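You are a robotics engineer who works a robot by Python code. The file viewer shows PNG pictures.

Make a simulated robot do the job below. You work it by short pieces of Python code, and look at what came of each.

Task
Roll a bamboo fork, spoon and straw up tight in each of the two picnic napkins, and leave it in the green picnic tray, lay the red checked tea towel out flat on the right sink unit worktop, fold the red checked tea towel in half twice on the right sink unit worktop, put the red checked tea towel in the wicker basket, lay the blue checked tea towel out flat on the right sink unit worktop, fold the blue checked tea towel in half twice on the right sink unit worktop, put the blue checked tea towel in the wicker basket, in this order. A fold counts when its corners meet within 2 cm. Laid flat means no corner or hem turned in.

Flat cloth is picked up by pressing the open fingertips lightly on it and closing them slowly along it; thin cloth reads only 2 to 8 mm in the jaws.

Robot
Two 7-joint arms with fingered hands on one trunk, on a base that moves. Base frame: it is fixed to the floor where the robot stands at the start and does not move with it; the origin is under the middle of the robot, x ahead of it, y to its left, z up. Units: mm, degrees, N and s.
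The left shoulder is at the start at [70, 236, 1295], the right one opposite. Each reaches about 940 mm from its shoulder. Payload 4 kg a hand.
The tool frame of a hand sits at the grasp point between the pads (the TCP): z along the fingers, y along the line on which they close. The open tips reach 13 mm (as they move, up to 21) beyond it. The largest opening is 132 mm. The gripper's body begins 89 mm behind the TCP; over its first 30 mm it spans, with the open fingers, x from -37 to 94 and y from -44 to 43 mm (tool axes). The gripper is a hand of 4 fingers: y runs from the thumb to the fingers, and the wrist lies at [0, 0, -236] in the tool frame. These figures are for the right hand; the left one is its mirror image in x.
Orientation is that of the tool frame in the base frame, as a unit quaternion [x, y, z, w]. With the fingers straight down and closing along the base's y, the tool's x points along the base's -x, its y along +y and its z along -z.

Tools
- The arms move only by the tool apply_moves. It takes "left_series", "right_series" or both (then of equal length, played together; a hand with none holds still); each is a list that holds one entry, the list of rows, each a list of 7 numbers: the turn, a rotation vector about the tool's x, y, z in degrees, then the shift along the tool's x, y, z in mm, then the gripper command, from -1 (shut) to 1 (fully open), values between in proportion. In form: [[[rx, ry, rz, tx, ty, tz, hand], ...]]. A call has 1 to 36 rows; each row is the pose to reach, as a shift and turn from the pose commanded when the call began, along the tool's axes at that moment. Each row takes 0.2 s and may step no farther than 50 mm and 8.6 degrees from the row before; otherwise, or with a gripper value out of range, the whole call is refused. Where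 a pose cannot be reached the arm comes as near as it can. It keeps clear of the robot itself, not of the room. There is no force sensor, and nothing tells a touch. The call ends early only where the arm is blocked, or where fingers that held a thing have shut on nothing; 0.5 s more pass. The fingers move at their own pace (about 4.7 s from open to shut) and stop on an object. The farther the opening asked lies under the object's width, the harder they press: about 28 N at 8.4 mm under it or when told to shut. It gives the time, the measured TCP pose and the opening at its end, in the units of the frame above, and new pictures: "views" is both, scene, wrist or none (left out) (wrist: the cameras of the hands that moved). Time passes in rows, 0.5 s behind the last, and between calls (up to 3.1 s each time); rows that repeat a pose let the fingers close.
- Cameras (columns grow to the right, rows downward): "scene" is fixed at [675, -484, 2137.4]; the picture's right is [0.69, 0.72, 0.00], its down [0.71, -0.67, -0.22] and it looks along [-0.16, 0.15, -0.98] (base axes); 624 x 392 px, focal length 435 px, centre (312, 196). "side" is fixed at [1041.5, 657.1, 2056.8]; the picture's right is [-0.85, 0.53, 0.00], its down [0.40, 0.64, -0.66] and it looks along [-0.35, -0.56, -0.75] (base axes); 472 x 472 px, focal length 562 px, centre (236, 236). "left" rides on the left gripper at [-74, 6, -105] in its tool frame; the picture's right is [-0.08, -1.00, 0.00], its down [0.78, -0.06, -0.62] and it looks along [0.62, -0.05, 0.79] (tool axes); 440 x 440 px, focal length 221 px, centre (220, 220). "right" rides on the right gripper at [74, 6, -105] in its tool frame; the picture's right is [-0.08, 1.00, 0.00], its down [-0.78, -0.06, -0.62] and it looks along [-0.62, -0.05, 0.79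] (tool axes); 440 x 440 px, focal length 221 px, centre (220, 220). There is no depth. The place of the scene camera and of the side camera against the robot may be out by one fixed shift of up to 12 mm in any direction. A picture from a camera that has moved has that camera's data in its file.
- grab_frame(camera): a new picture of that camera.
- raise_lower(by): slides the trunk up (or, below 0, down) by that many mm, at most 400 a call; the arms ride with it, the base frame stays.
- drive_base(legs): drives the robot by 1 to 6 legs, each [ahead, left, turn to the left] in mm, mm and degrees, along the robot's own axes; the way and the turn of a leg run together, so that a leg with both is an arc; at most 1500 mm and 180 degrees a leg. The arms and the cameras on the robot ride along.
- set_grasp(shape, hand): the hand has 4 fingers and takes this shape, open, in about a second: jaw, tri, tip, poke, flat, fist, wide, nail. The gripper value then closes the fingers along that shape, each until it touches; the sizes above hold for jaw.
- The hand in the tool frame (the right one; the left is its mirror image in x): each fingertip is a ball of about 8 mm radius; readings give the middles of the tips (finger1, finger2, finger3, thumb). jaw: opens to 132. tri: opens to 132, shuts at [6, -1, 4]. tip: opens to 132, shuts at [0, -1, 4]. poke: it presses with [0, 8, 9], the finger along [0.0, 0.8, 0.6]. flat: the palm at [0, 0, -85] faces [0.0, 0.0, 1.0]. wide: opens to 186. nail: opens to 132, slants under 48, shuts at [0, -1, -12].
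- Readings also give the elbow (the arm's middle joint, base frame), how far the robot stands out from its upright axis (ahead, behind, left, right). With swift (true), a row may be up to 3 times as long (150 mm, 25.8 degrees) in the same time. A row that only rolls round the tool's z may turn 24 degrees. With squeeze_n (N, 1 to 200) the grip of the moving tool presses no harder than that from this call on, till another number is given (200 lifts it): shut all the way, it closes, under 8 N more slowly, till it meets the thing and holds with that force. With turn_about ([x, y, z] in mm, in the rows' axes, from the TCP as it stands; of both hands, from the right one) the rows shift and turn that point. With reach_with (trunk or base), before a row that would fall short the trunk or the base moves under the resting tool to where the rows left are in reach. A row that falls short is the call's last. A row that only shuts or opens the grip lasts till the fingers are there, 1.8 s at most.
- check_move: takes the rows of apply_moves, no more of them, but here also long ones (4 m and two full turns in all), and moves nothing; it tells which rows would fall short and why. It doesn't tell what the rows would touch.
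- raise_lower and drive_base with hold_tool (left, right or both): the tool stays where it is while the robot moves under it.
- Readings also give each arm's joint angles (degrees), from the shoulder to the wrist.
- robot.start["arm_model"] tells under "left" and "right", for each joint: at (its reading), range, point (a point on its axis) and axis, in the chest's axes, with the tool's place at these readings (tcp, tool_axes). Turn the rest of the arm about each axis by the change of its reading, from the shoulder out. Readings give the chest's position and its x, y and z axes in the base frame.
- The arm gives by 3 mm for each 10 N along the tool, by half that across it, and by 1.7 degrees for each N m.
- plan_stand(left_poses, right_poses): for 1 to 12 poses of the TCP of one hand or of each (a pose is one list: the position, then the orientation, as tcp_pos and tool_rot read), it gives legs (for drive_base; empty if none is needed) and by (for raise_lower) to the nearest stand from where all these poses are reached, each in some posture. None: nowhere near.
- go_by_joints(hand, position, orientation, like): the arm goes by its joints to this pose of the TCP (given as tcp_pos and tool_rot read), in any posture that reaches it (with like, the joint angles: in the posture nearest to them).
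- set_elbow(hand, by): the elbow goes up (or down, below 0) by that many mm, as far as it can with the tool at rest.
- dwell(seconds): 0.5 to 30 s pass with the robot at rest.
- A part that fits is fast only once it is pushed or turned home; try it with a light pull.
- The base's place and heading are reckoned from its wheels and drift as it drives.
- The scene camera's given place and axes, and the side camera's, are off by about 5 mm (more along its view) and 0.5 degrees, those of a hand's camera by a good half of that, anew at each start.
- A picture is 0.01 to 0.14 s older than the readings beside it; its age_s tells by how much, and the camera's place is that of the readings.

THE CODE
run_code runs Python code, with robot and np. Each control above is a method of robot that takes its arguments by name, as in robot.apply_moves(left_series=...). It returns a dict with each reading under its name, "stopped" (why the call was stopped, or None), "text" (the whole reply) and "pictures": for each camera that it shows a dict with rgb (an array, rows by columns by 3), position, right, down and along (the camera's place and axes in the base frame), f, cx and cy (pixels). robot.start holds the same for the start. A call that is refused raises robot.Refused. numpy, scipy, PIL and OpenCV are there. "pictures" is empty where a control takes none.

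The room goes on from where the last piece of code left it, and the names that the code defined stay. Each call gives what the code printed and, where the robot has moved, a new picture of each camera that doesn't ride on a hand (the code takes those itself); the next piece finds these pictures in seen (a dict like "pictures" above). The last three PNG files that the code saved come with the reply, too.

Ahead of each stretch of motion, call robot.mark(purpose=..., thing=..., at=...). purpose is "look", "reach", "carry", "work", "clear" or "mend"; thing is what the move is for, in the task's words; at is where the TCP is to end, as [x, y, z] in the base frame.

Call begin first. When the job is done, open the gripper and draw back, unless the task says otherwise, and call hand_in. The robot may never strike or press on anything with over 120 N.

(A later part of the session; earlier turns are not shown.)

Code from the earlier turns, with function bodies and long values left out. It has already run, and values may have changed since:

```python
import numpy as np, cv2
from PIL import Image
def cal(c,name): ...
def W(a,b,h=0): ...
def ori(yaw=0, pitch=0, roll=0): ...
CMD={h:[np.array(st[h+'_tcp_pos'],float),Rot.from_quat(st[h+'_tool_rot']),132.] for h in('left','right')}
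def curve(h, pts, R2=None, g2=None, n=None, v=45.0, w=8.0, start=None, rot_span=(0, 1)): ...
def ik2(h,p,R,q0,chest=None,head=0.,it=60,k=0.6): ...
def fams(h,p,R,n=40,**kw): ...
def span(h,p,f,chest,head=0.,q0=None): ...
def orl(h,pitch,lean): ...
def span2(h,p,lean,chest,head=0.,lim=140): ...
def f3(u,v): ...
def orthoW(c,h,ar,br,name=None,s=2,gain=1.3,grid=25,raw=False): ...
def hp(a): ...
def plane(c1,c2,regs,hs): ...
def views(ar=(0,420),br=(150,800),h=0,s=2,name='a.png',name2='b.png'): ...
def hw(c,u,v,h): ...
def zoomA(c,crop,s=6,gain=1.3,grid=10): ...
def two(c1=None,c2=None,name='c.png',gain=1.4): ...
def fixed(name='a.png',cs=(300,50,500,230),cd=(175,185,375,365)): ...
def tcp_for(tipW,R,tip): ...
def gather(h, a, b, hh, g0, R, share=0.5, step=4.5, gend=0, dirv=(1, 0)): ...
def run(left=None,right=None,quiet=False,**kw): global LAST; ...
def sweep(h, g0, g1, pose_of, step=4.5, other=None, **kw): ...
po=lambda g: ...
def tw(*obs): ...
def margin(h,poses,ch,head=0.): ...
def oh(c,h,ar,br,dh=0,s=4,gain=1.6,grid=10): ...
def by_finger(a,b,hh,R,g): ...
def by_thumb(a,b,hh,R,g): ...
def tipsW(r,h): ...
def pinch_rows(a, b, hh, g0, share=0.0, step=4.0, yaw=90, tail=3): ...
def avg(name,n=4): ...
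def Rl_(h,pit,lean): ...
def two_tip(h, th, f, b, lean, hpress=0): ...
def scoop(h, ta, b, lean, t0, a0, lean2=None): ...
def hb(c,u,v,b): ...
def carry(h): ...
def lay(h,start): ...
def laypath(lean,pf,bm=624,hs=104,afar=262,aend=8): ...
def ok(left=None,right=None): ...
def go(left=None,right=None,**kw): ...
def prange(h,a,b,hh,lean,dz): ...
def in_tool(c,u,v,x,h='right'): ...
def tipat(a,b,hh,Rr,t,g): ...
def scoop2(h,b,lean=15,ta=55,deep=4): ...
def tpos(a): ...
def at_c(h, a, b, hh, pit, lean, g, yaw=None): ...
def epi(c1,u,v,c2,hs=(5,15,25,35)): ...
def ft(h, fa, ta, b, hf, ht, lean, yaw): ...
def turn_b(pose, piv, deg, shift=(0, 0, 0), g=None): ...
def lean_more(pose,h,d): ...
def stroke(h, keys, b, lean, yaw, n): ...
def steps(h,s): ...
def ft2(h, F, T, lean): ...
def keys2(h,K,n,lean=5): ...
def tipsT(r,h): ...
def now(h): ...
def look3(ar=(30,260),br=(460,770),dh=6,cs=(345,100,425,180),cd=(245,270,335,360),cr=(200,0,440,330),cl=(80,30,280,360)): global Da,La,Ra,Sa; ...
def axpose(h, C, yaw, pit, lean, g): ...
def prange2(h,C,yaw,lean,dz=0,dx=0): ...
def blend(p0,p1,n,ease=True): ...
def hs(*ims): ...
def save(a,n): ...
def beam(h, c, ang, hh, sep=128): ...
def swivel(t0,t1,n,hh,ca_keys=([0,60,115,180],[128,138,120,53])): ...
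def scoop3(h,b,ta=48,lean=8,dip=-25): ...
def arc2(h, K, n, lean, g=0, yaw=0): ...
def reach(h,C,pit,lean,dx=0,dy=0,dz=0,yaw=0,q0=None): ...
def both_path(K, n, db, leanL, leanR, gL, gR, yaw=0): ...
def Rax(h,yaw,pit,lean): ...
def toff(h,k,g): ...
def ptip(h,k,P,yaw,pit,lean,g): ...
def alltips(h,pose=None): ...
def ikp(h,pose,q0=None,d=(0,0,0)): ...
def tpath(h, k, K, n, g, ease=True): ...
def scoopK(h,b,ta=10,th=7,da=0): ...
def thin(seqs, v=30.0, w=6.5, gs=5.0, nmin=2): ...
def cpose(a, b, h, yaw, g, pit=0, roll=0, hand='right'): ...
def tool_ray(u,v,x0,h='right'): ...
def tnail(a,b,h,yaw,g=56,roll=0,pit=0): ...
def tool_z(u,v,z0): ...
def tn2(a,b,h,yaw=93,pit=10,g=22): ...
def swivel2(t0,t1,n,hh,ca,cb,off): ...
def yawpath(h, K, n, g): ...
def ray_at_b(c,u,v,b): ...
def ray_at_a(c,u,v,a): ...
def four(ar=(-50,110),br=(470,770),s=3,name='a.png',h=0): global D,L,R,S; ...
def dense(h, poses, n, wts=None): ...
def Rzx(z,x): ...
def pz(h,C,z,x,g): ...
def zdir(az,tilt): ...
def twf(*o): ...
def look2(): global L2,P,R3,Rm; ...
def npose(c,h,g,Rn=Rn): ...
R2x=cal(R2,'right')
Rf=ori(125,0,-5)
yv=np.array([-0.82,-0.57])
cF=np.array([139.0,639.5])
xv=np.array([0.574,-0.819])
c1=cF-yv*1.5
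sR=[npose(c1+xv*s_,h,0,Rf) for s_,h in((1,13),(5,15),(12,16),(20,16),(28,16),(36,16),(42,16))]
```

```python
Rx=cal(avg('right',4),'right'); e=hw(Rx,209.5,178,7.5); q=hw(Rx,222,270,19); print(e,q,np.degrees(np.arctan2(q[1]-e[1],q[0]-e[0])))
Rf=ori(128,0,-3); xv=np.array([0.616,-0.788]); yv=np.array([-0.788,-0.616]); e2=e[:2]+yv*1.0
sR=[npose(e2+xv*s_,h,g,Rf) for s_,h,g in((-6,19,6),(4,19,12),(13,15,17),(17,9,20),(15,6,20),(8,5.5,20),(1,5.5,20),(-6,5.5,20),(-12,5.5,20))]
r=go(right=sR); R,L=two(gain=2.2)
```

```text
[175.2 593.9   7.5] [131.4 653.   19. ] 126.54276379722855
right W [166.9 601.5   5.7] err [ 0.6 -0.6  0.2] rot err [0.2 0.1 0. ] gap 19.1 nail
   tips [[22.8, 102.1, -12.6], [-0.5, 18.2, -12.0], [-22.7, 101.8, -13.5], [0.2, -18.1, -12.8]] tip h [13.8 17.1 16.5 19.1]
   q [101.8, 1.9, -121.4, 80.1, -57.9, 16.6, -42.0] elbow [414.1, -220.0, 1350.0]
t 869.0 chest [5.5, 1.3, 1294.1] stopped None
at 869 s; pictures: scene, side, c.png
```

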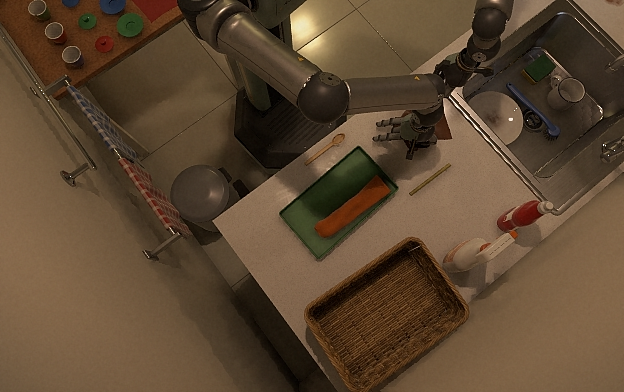

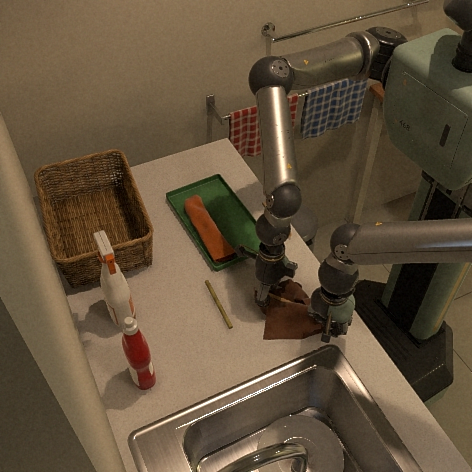

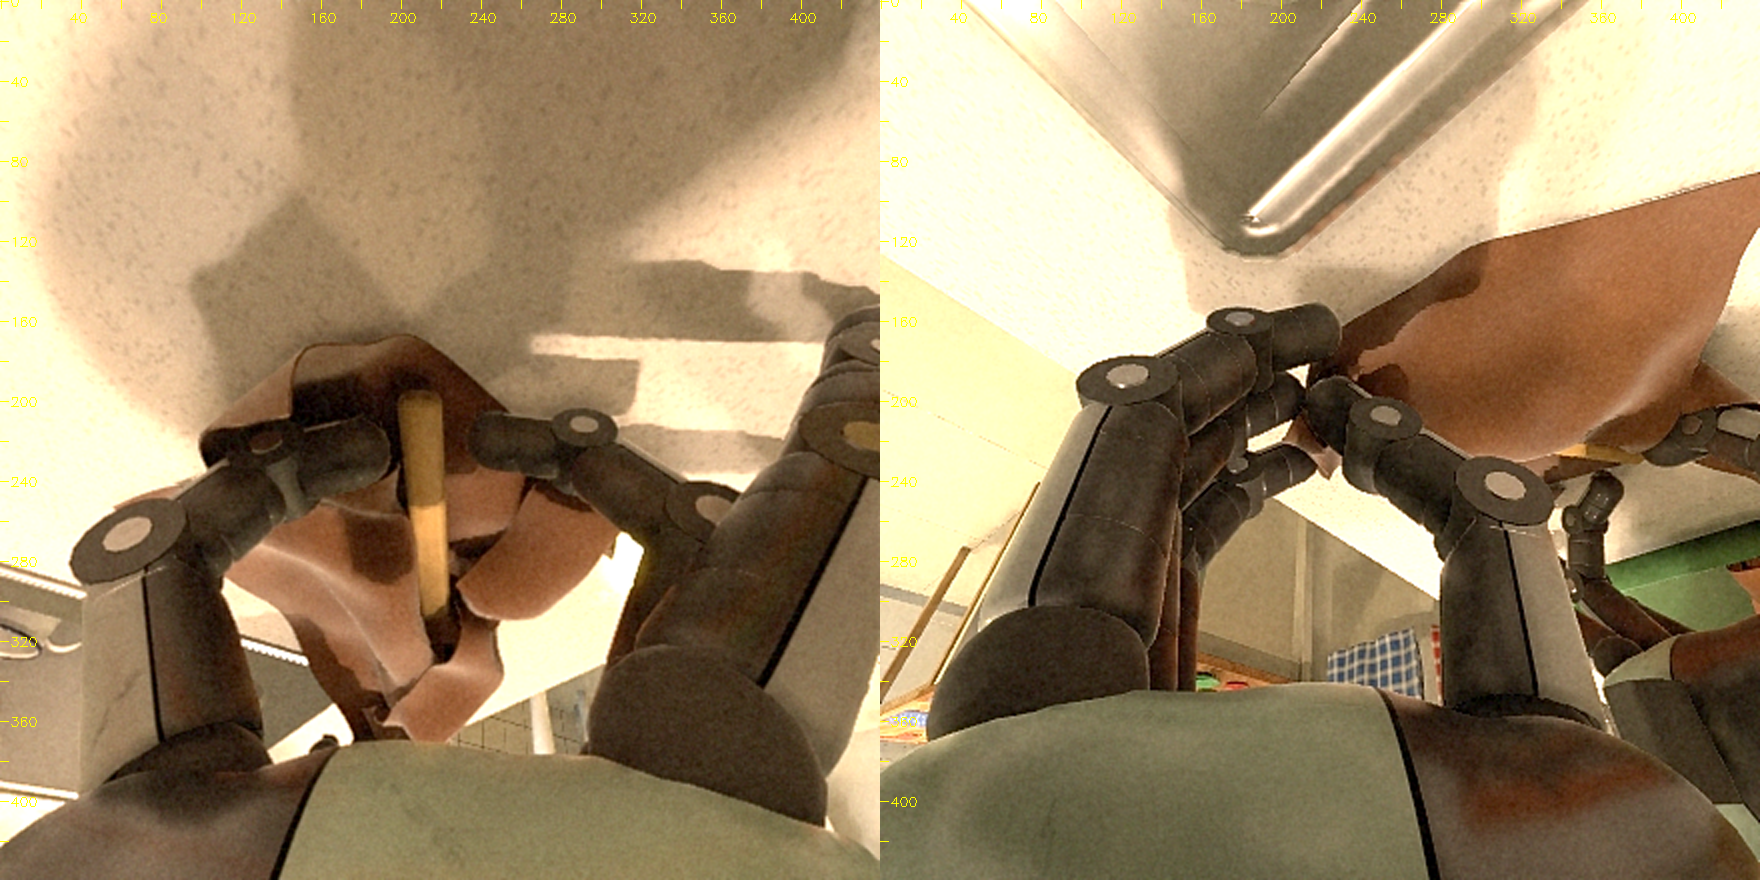

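```python
c1=e2+xv*(-14)
r=go(right=[npose(c1,5,13,Rf),npose(c1,4.5,0,Rf),npose(c1,4.5,0,Rf)],squeeze_n=6); R,L=two(gain=2.2)
```

```text
right W [165.  602.7   5.6] err [-0.  -1.   1.1] rot err [-0.1  0.1  0. ] gap 6.2 nail
   tips [[23.1, 95.8, -6.6], [0.3, 11.2, -11.0], [-23.3, 92.3, -4.0], [0.2, -13.7, -12.5]] tip h [ 8.3 16.2  7.7 18.5]
   q [101.7, 1.6, -121.4, 79.9, -58.1, 16.9, -42.0] elbow [414.0, -218.1, 1349.2]
t 870.9 chest [5.0, 1.0, 1294.1] stopped None
at 871 s; pictures: scene, side, c.png
```

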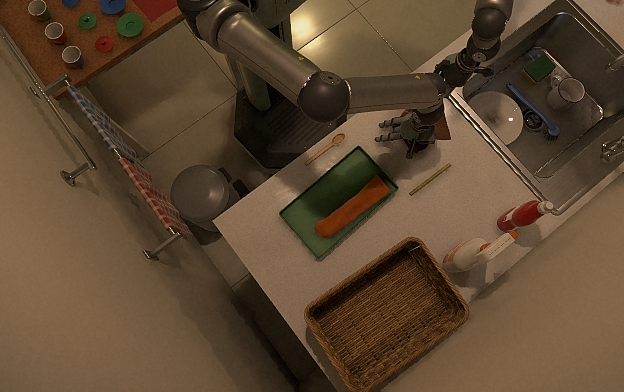

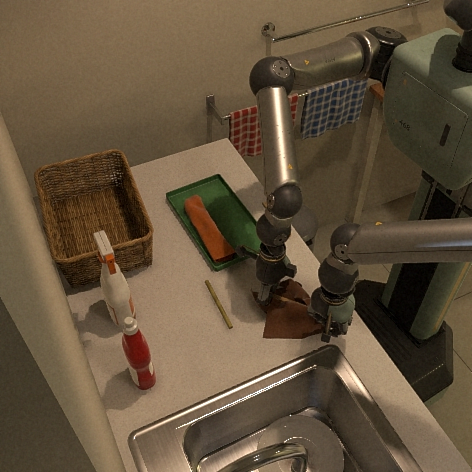

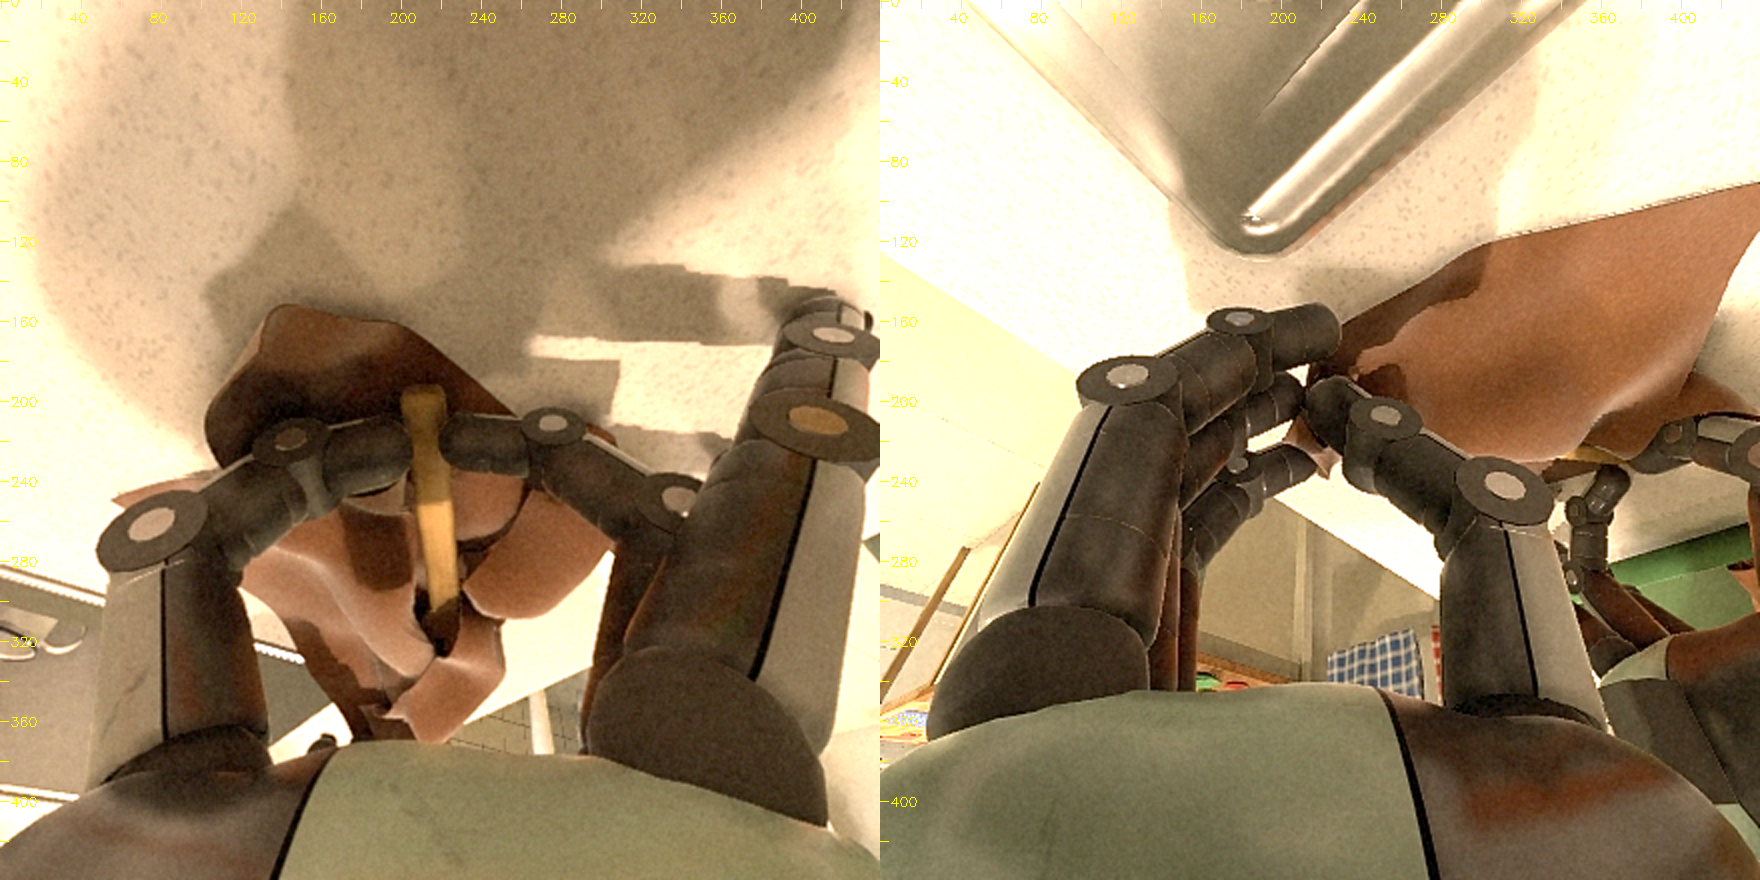

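```python
sR=[npose(c1+xv*s_,h,0,Rf) for s_,h in((0.5,9),(3,13),(9,15),(17,15),(27,15),(38,15),(50,16),(62,17),(70,18))]
r=go(right=sR); R,L=two(gain=1.9); S,D=fixed(cs=(370,60,500,200),cd=(210,240,350,380))
```

```text
right W [208.2 547.1  18. ] err [ 0.1 -1.4  0. ] rot err [ 0.2 -0.1  0. ] gap 5.5 nail
   tips [[22.8, 79.3, 4.2], [0.1, 10.0, -11.4], [-23.2, 78.4, 3.0], [0.2, -13.7, -12.5]] tip h [10.  29.  13.2 31. ]
   q [103.5, 7.6, -123.8, 78.2, -57.6, 19.6, -49.4] elbow [411.9, -254.7, 1359.0]
t 873.3 chest [5.6, 0.7, 1294.2] stopped None
at 873 s; pictures: scene, side, c.png, a.png
```

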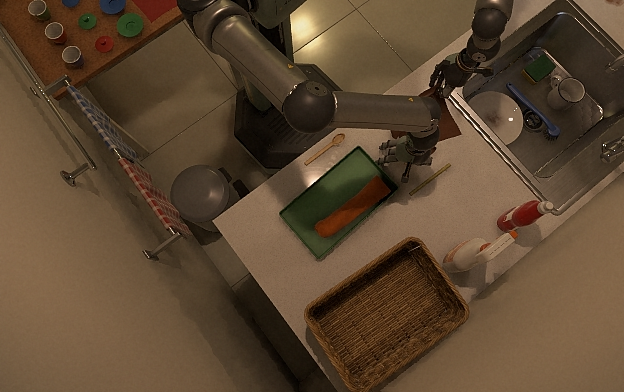

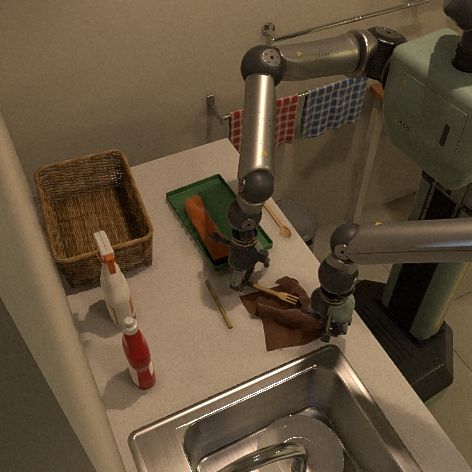

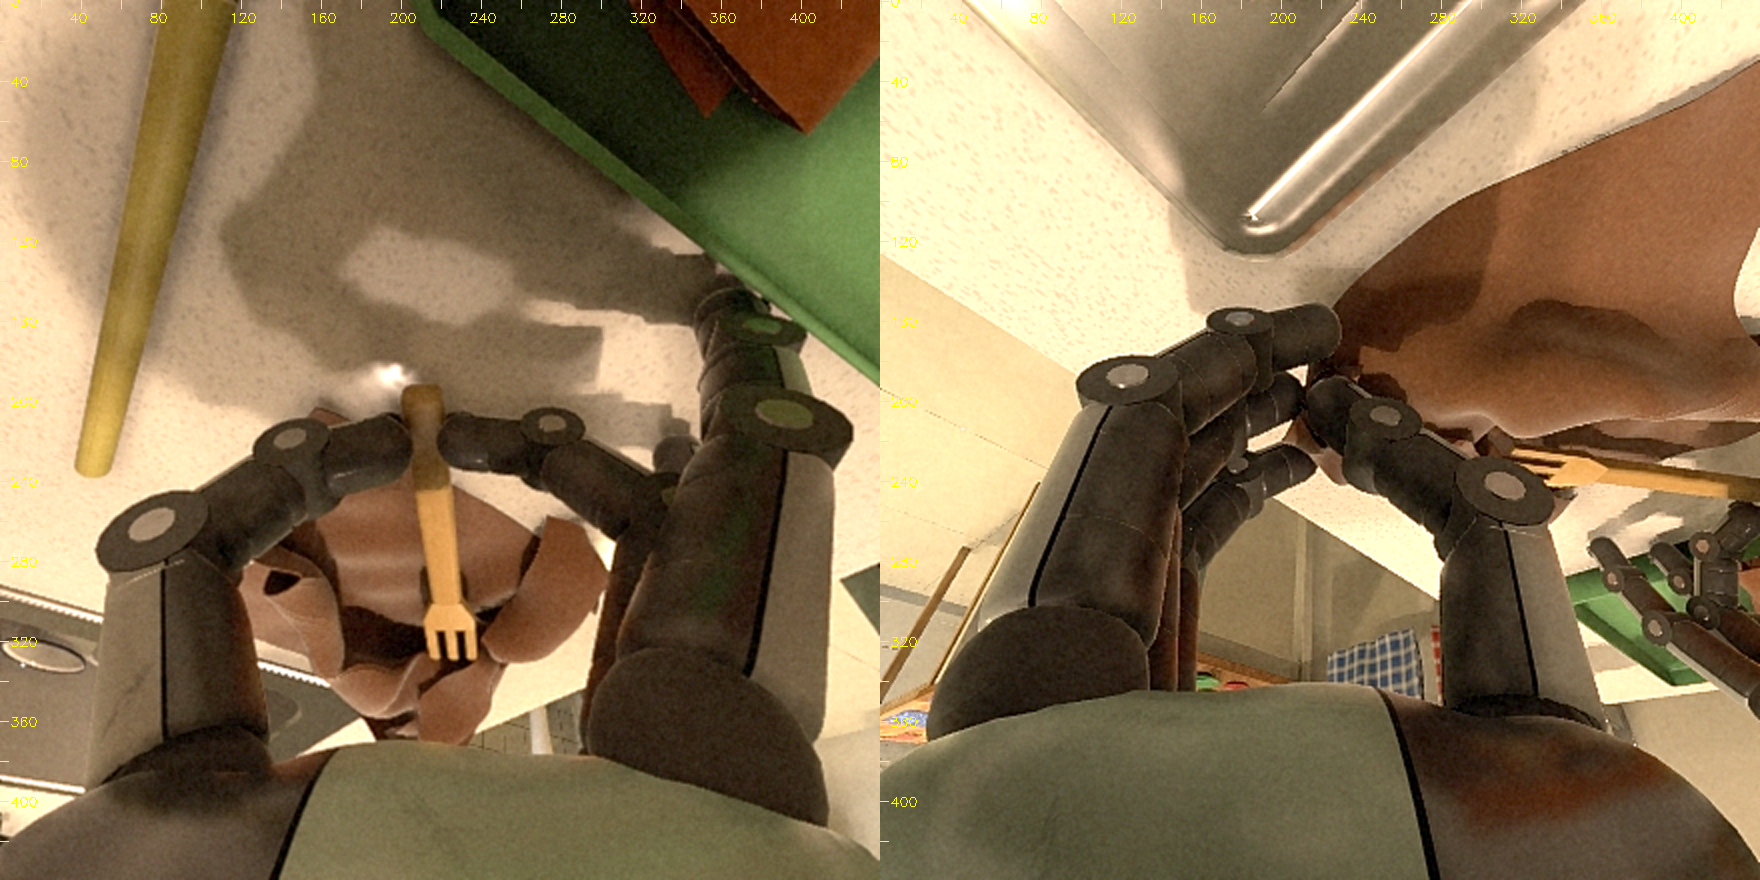

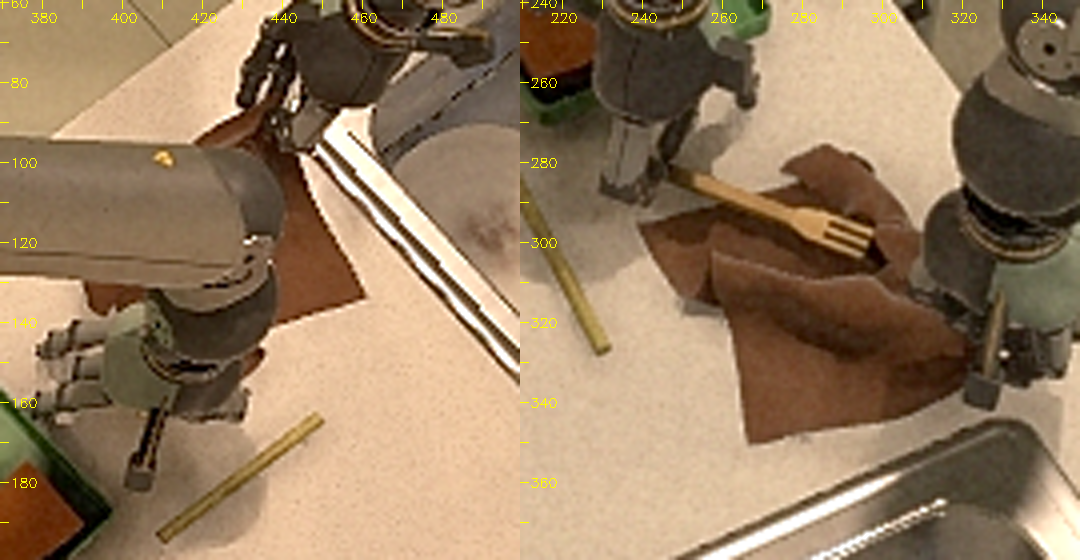

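```python
cK2=(33,168); Rk=ori(90,0,-4)
sR=dense('right',[npose((208,545),45,0,Rf),npose((170,440),72,0,ori(115,0,-3)),npose((75,240),66,0,ori(95,0,-4)),npose((38,174),32,0,Rk),npose(cK2,5,0,Rk)],240,wts=[2,4,6,3,2])
t=thin({'right':sR},v=30,w=6)
t['right']+=[npose(cK2,3.5,7,Rk),npose(cK2,3.5,13,Rk),npose(cK2,3.5,19,Rk),npose(cK2,11,20,Rk),npose((35,180),34,20,Rk)]
t['right']+=curve('right',[W(40,230,80),W(70,470,100)],R2=ori(90,0,0),g2=20,start=t['right'][-1])
robot.mark(purpose='mend',thing='bamboo fork',at=list(map(float,npose(cK2,3.5,0,Rk)[0])))
r=go(**t); R,L=two(gain=1.6); S,D=fixed(cs=(250,60,500,230),cd=(200,160,370,370)) if False else (None,None)
```

```text
right W [ 69.6 468.6  99.4] err [-0.4 -1.4 -0.6] rot err [ 0.2 -0.1 -0.1] gap 18.7 nail
   tips [[23.0, 103.0, -12.1], [0.0, 17.7, -10.5], [-23.5, 102.3, -11.3], [-0.2, -20.8, -12.5]] tip h [111.  109.8 110.3 112. ]
   q [112.3, 26.8, -111.4, 118.2, -71.0, 12.0, 5.4] elbow [373.0, -366.0, 1406.0]
t 880.8 chest [5.0, 0.1, 1294.1] stopped None
at 881 s; pictures: scene, side, c.png
```

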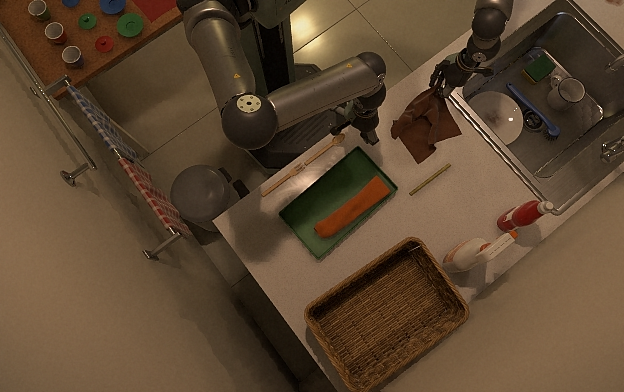

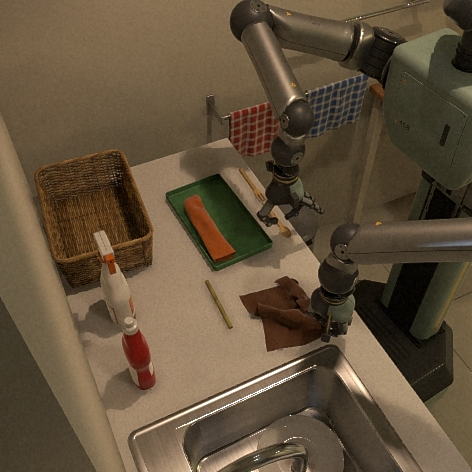

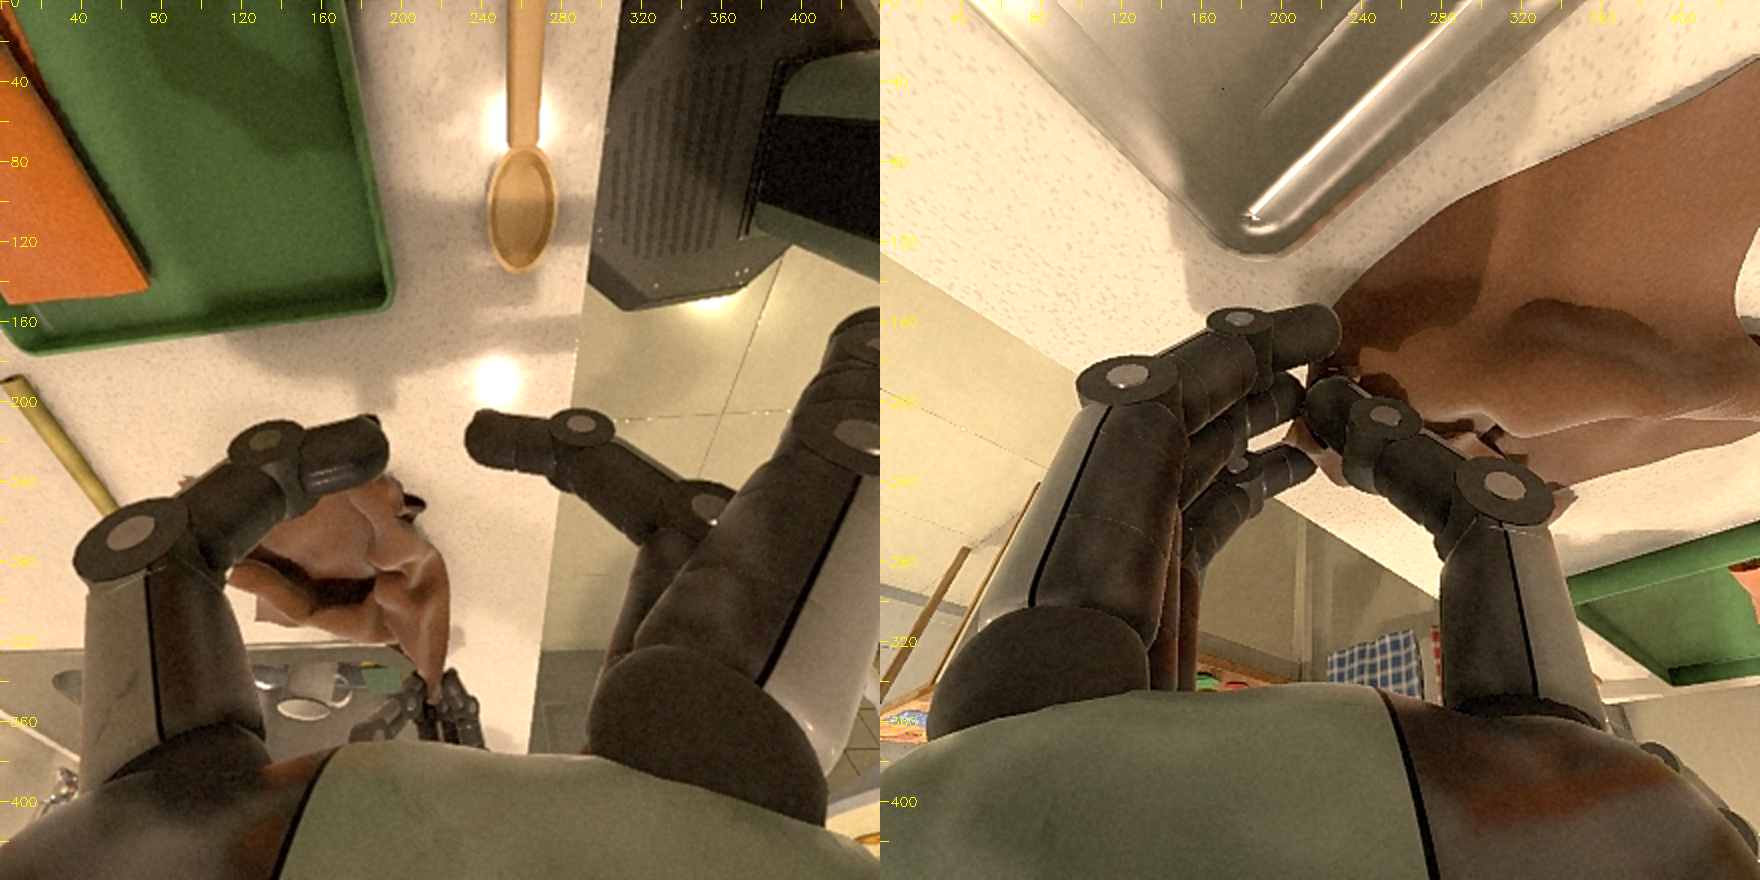

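```python
LAST=robot.set_grasp(shape='jaw',hand='right'); CMD['right'][2]=132.
S=avg('scene',8); D=avg('side',8); R=avg('right',6)
Image.fromarray(np.hstack([zoomA(S,(380,80,470,170),10,1.8),zoomA(D,(235,265,330,355),10,1.8)])).save('a.png')
Image.fromarray(zoomA(R,(80,215,250,355),7,1.8)).save('b.png')
```

```text
at 882 s; pictures: scene, side, a.png, b.png
```

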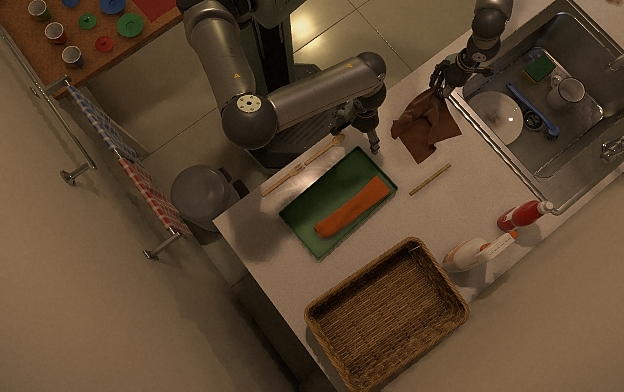

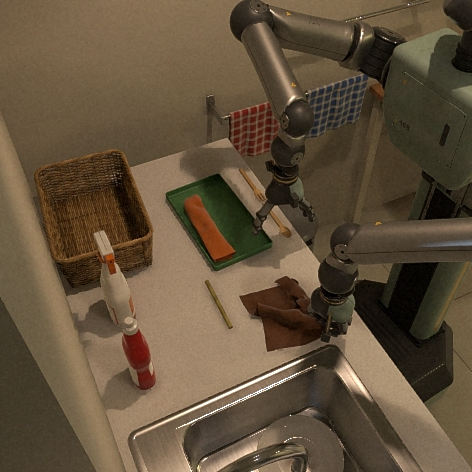

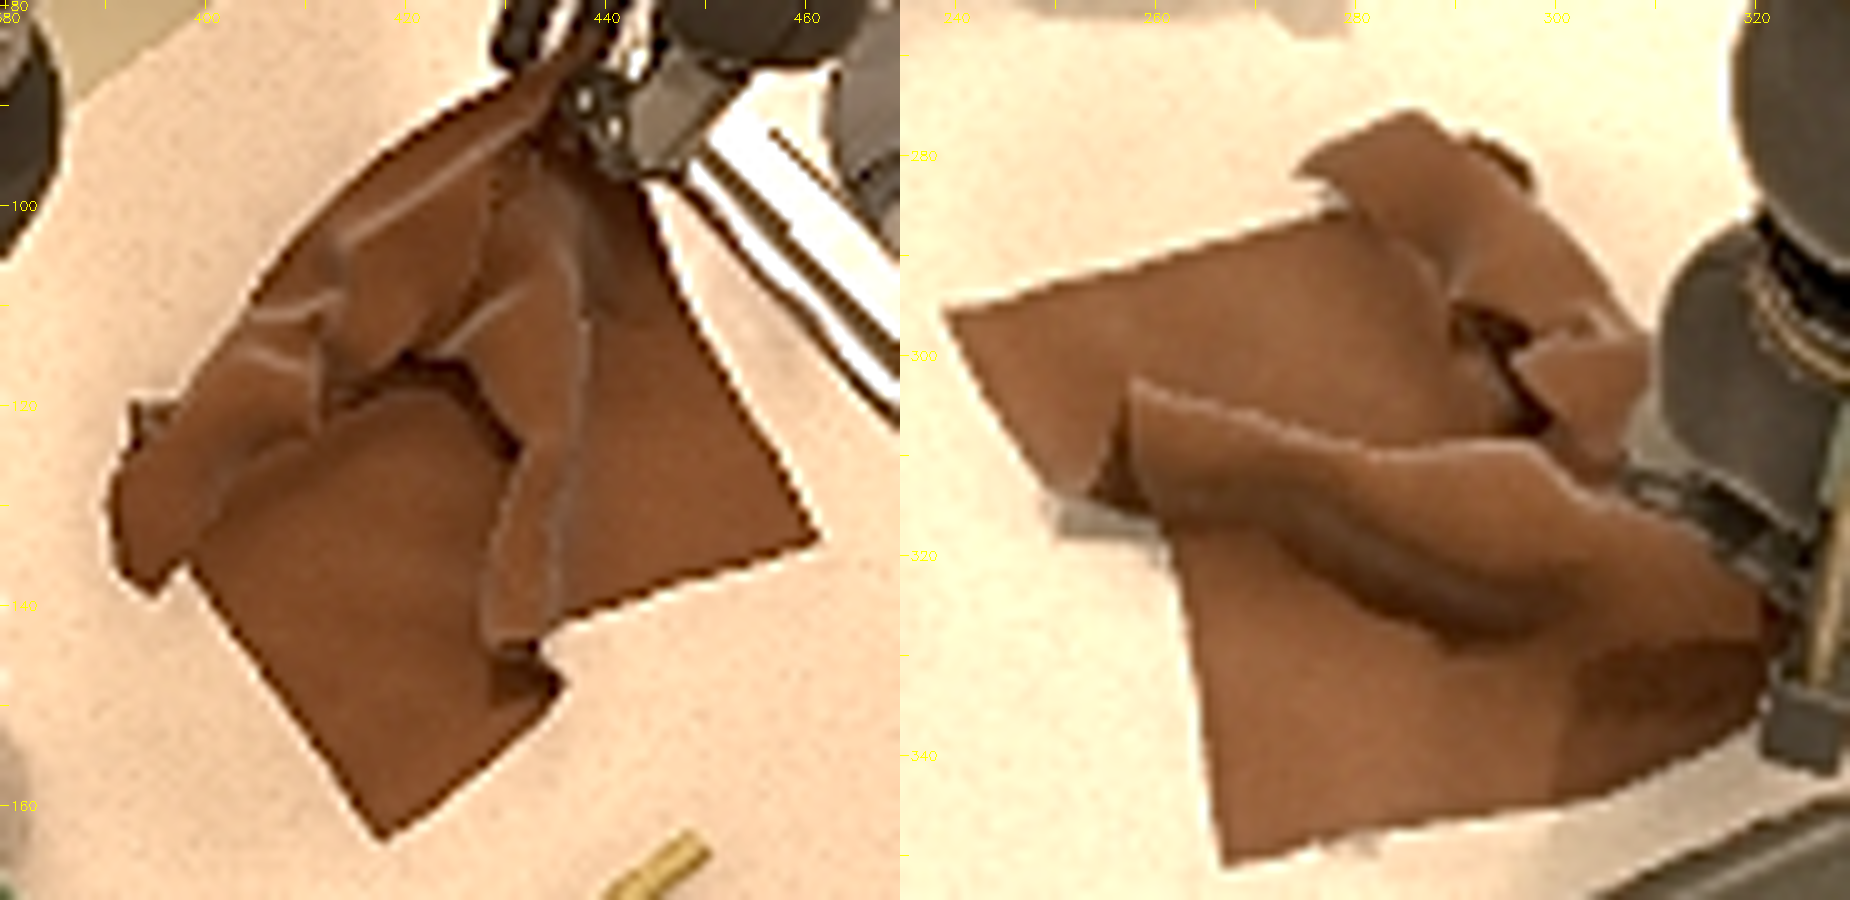

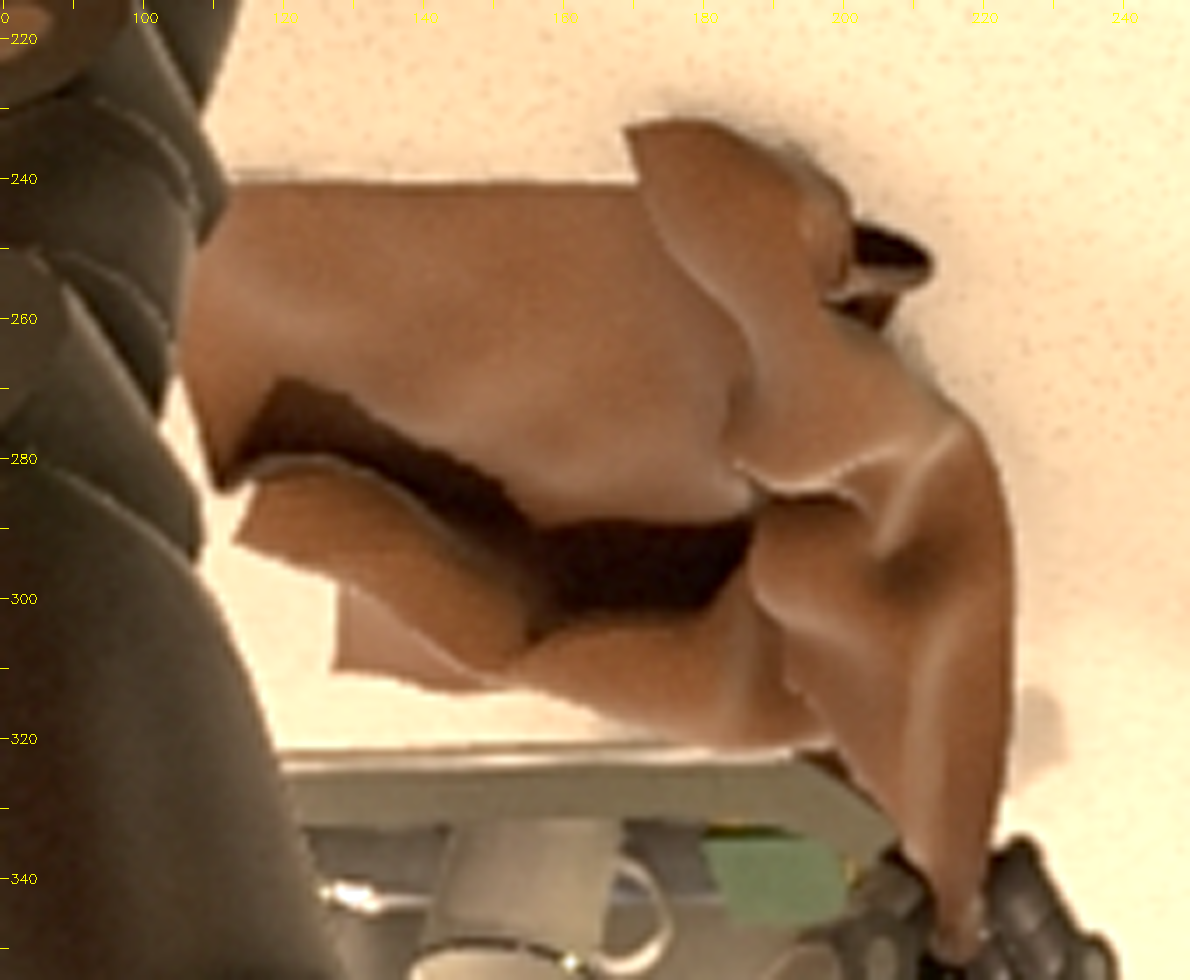

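```python
Sx,Dx,Rx=cal(S,'scene'),cal(D,'side'),cal(R,'right')
print('NR',twf((Sx,394.5,139.5),(Dx,274,282.5),(Rx,168.5,233)))
print('top',twf((Sx,390.5,130),(Dx,285.5,276),(Rx,195,238)))
print('dive',twf((Sx,411.5,122.5),(Dx,289.5,296),(Rx,183,279)))
print('hem2',twf((Sx,419,115.5),(Dx,296,301),(Rx,188,290)))
ar,br=(50,270),(530,780)
Image.fromarray(np.hstack([orthoW(Sx,10,ar,br,s=3.5,gain=1.8,grid=20),orthoW(Dx,10,ar,br,s=3.5,gain=1.7,grid=20)])).save('a.png')
```

```text
NR (array([138.3, 569.9,   1.2]), [2.4, 1.4, 2.2])
top (array([107.4, 573.4,  11.6]), [1.3, 0.6, 1.0])
dive (array([131.3, 635.6,  21.3]), [1.3, 0.9, 0.9])
hem2 (array([128.2, 660.6,  26.1]), [3.4, 1.8, 3.0])
at 882 s; pictures: a.png
```

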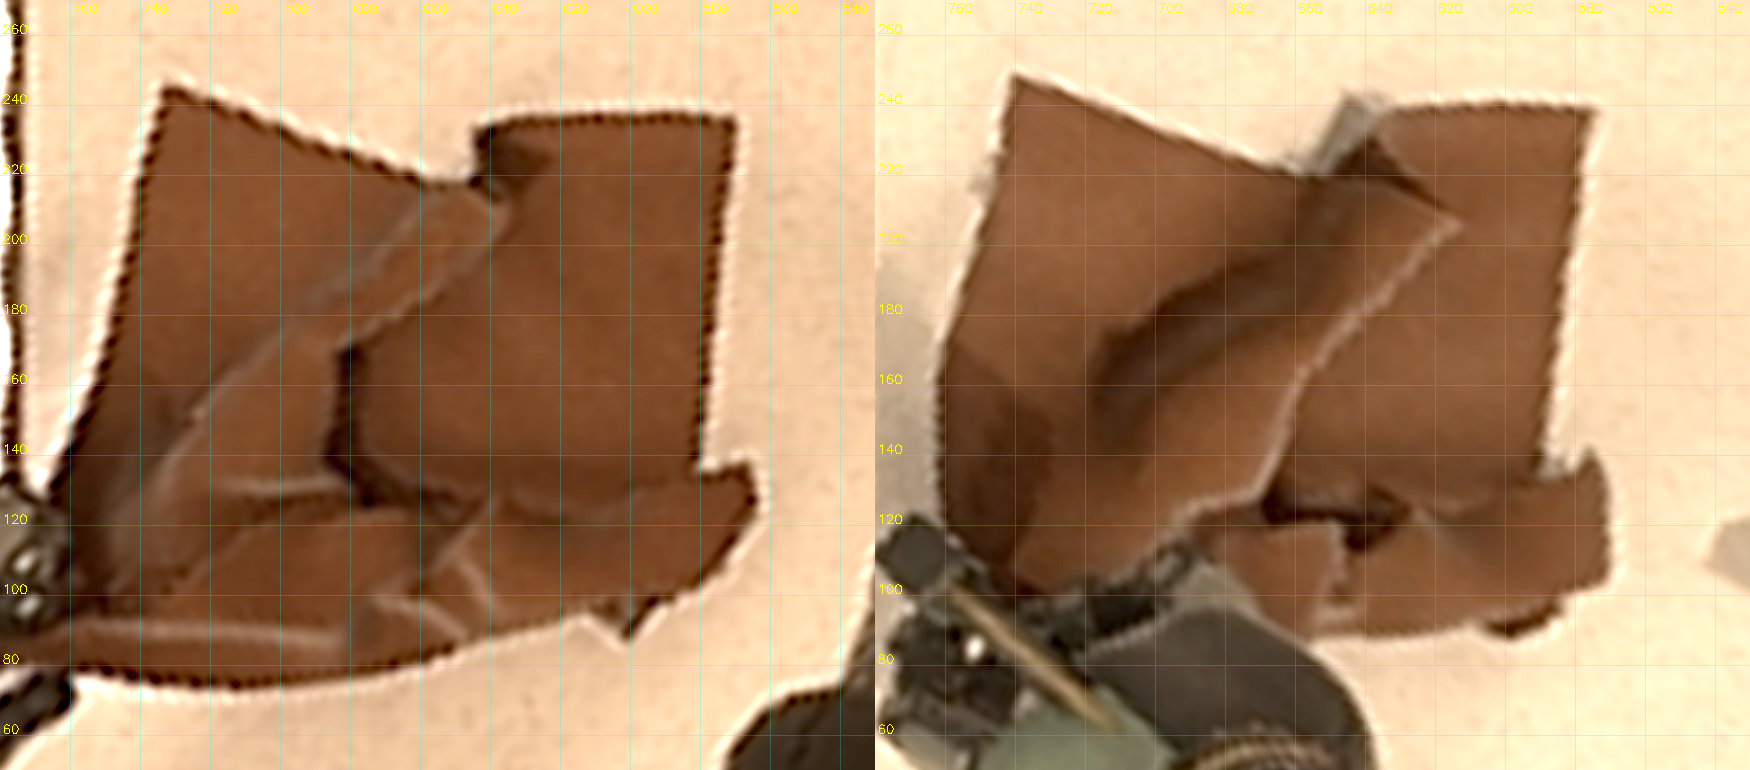

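```python
sR=dense('right',[axpose('right',(100,540,75),0,0,2,90),axpose('right',(116,581,35),0,0,3,58),axpose('right',(117,583,9),0,0,3,50)],200,wts=[5,5,2])
t=thin({'right':sR},v=25,gs=5.5)
t['right']+=[axpose('right',(117-(50-g)*0.06,583,8.6),0,0,3,g) for g in(44,38,32,26,20,14,8,0,0)]
robot.mark(purpose='mend',thing='brown picnic napkin corner',at=list(map(float,sR[-1][0])))
r=go(**t,squeeze_n=8); R,L=two(gain=1.7)
```

```text
right W [113.1 582.   16.4] err [ 0.1 -0.8 -0.2] rot err [-0.1  0.2 -0.1] gap 11.4 jaw
   tips [[22.7, 8.0, 4.1], [0.3, 9.0, 4.5], [-23.0, 7.9, 3.3], [0.0, -11.4, 0.0]] tip h [11.2 11.9 14.3 16.4]
   q [100.9, 8.7, -114.5, 94.4, -63.6, 8.7, 1.5] elbow [414.1, -260.0, 1348.0]
t 887.8 chest [5.1, 1.0, 1294.7] stopped None
at 888 s; pictures: scene, side, c.png
```

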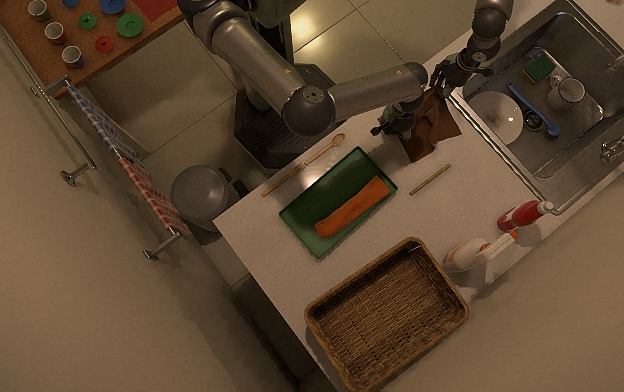

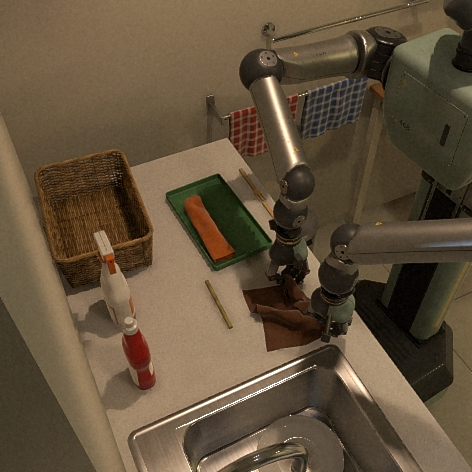

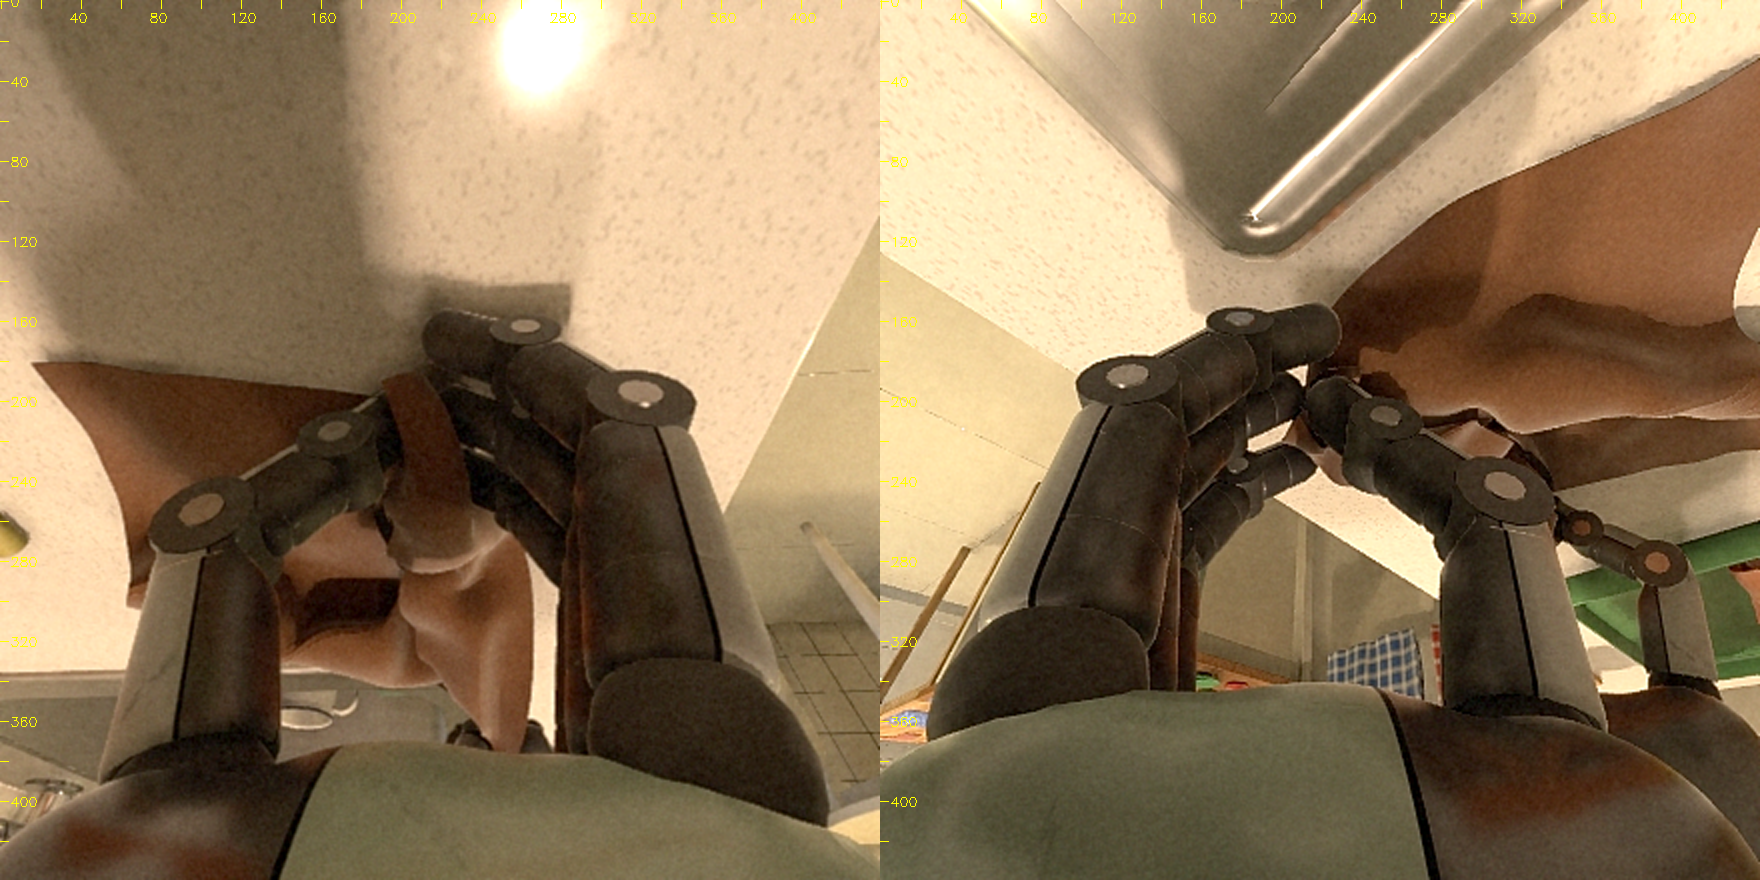

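```python
sR=dense('right',[axpose('right',(110,578,28),0,0,3,0),axpose('right',(85,556,58),0,0,3,0),axpose('right',(55,540,62),0,0,3,0)],100)
sL=dense('left',[axpose('left',(85,750,60),-30,0,8,0),axpose('left',(55,748,62),-5,0,6,0)],100)
t=thin({'left':sL,'right':sR},v=12,w=6)
r=go(**t); R,L=two(gain=1.7); S,D=fixed(cs=(350,40,490,180),cd=(220,230,360,370))
```

```text
left W [ 54.3 748.5  64.7] err [ 0.2 -0.1  0.2] rot err [0.1 0.2 0.1] gap 0.0 jaw
   tips [[-22.6, 3.5, 3.4], [-0.5, 12.2, 5.9], [22.6, 5.9, 3.9], [0.3, -5.3, 2.8]] tip h [58.9 58.8 63.2 62. ]
   q [113.0, 41.5, -121.4, 118.6, -62.6, 10.2, -26.3] elbow [331.9, 446.2, 1388.1]
right W [ 54.2 539.1  70.1] err [ 0.2 -0.6  0.1] rot err [ 0.2  0.2 -0.1] gap 2.2 jaw
   tips [[23.4, 1.9, 2.9], [-0.1, 7.5, 5.0], [-23.2, 3.9, 4.2], [-0.5, -8.5, 2.3]] tip h [66.1 65.1 67.  67.9]
   q [107.3, 17.6, -110.0, 114.0, -67.3, 8.3, 11.2] elbow [397.8, -312.9, 1385.2]
t 890.5 chest [4.4, 0.8, 1293.6] stopped None
at 891 s; pictures: scene, side, c.png, a.png
```

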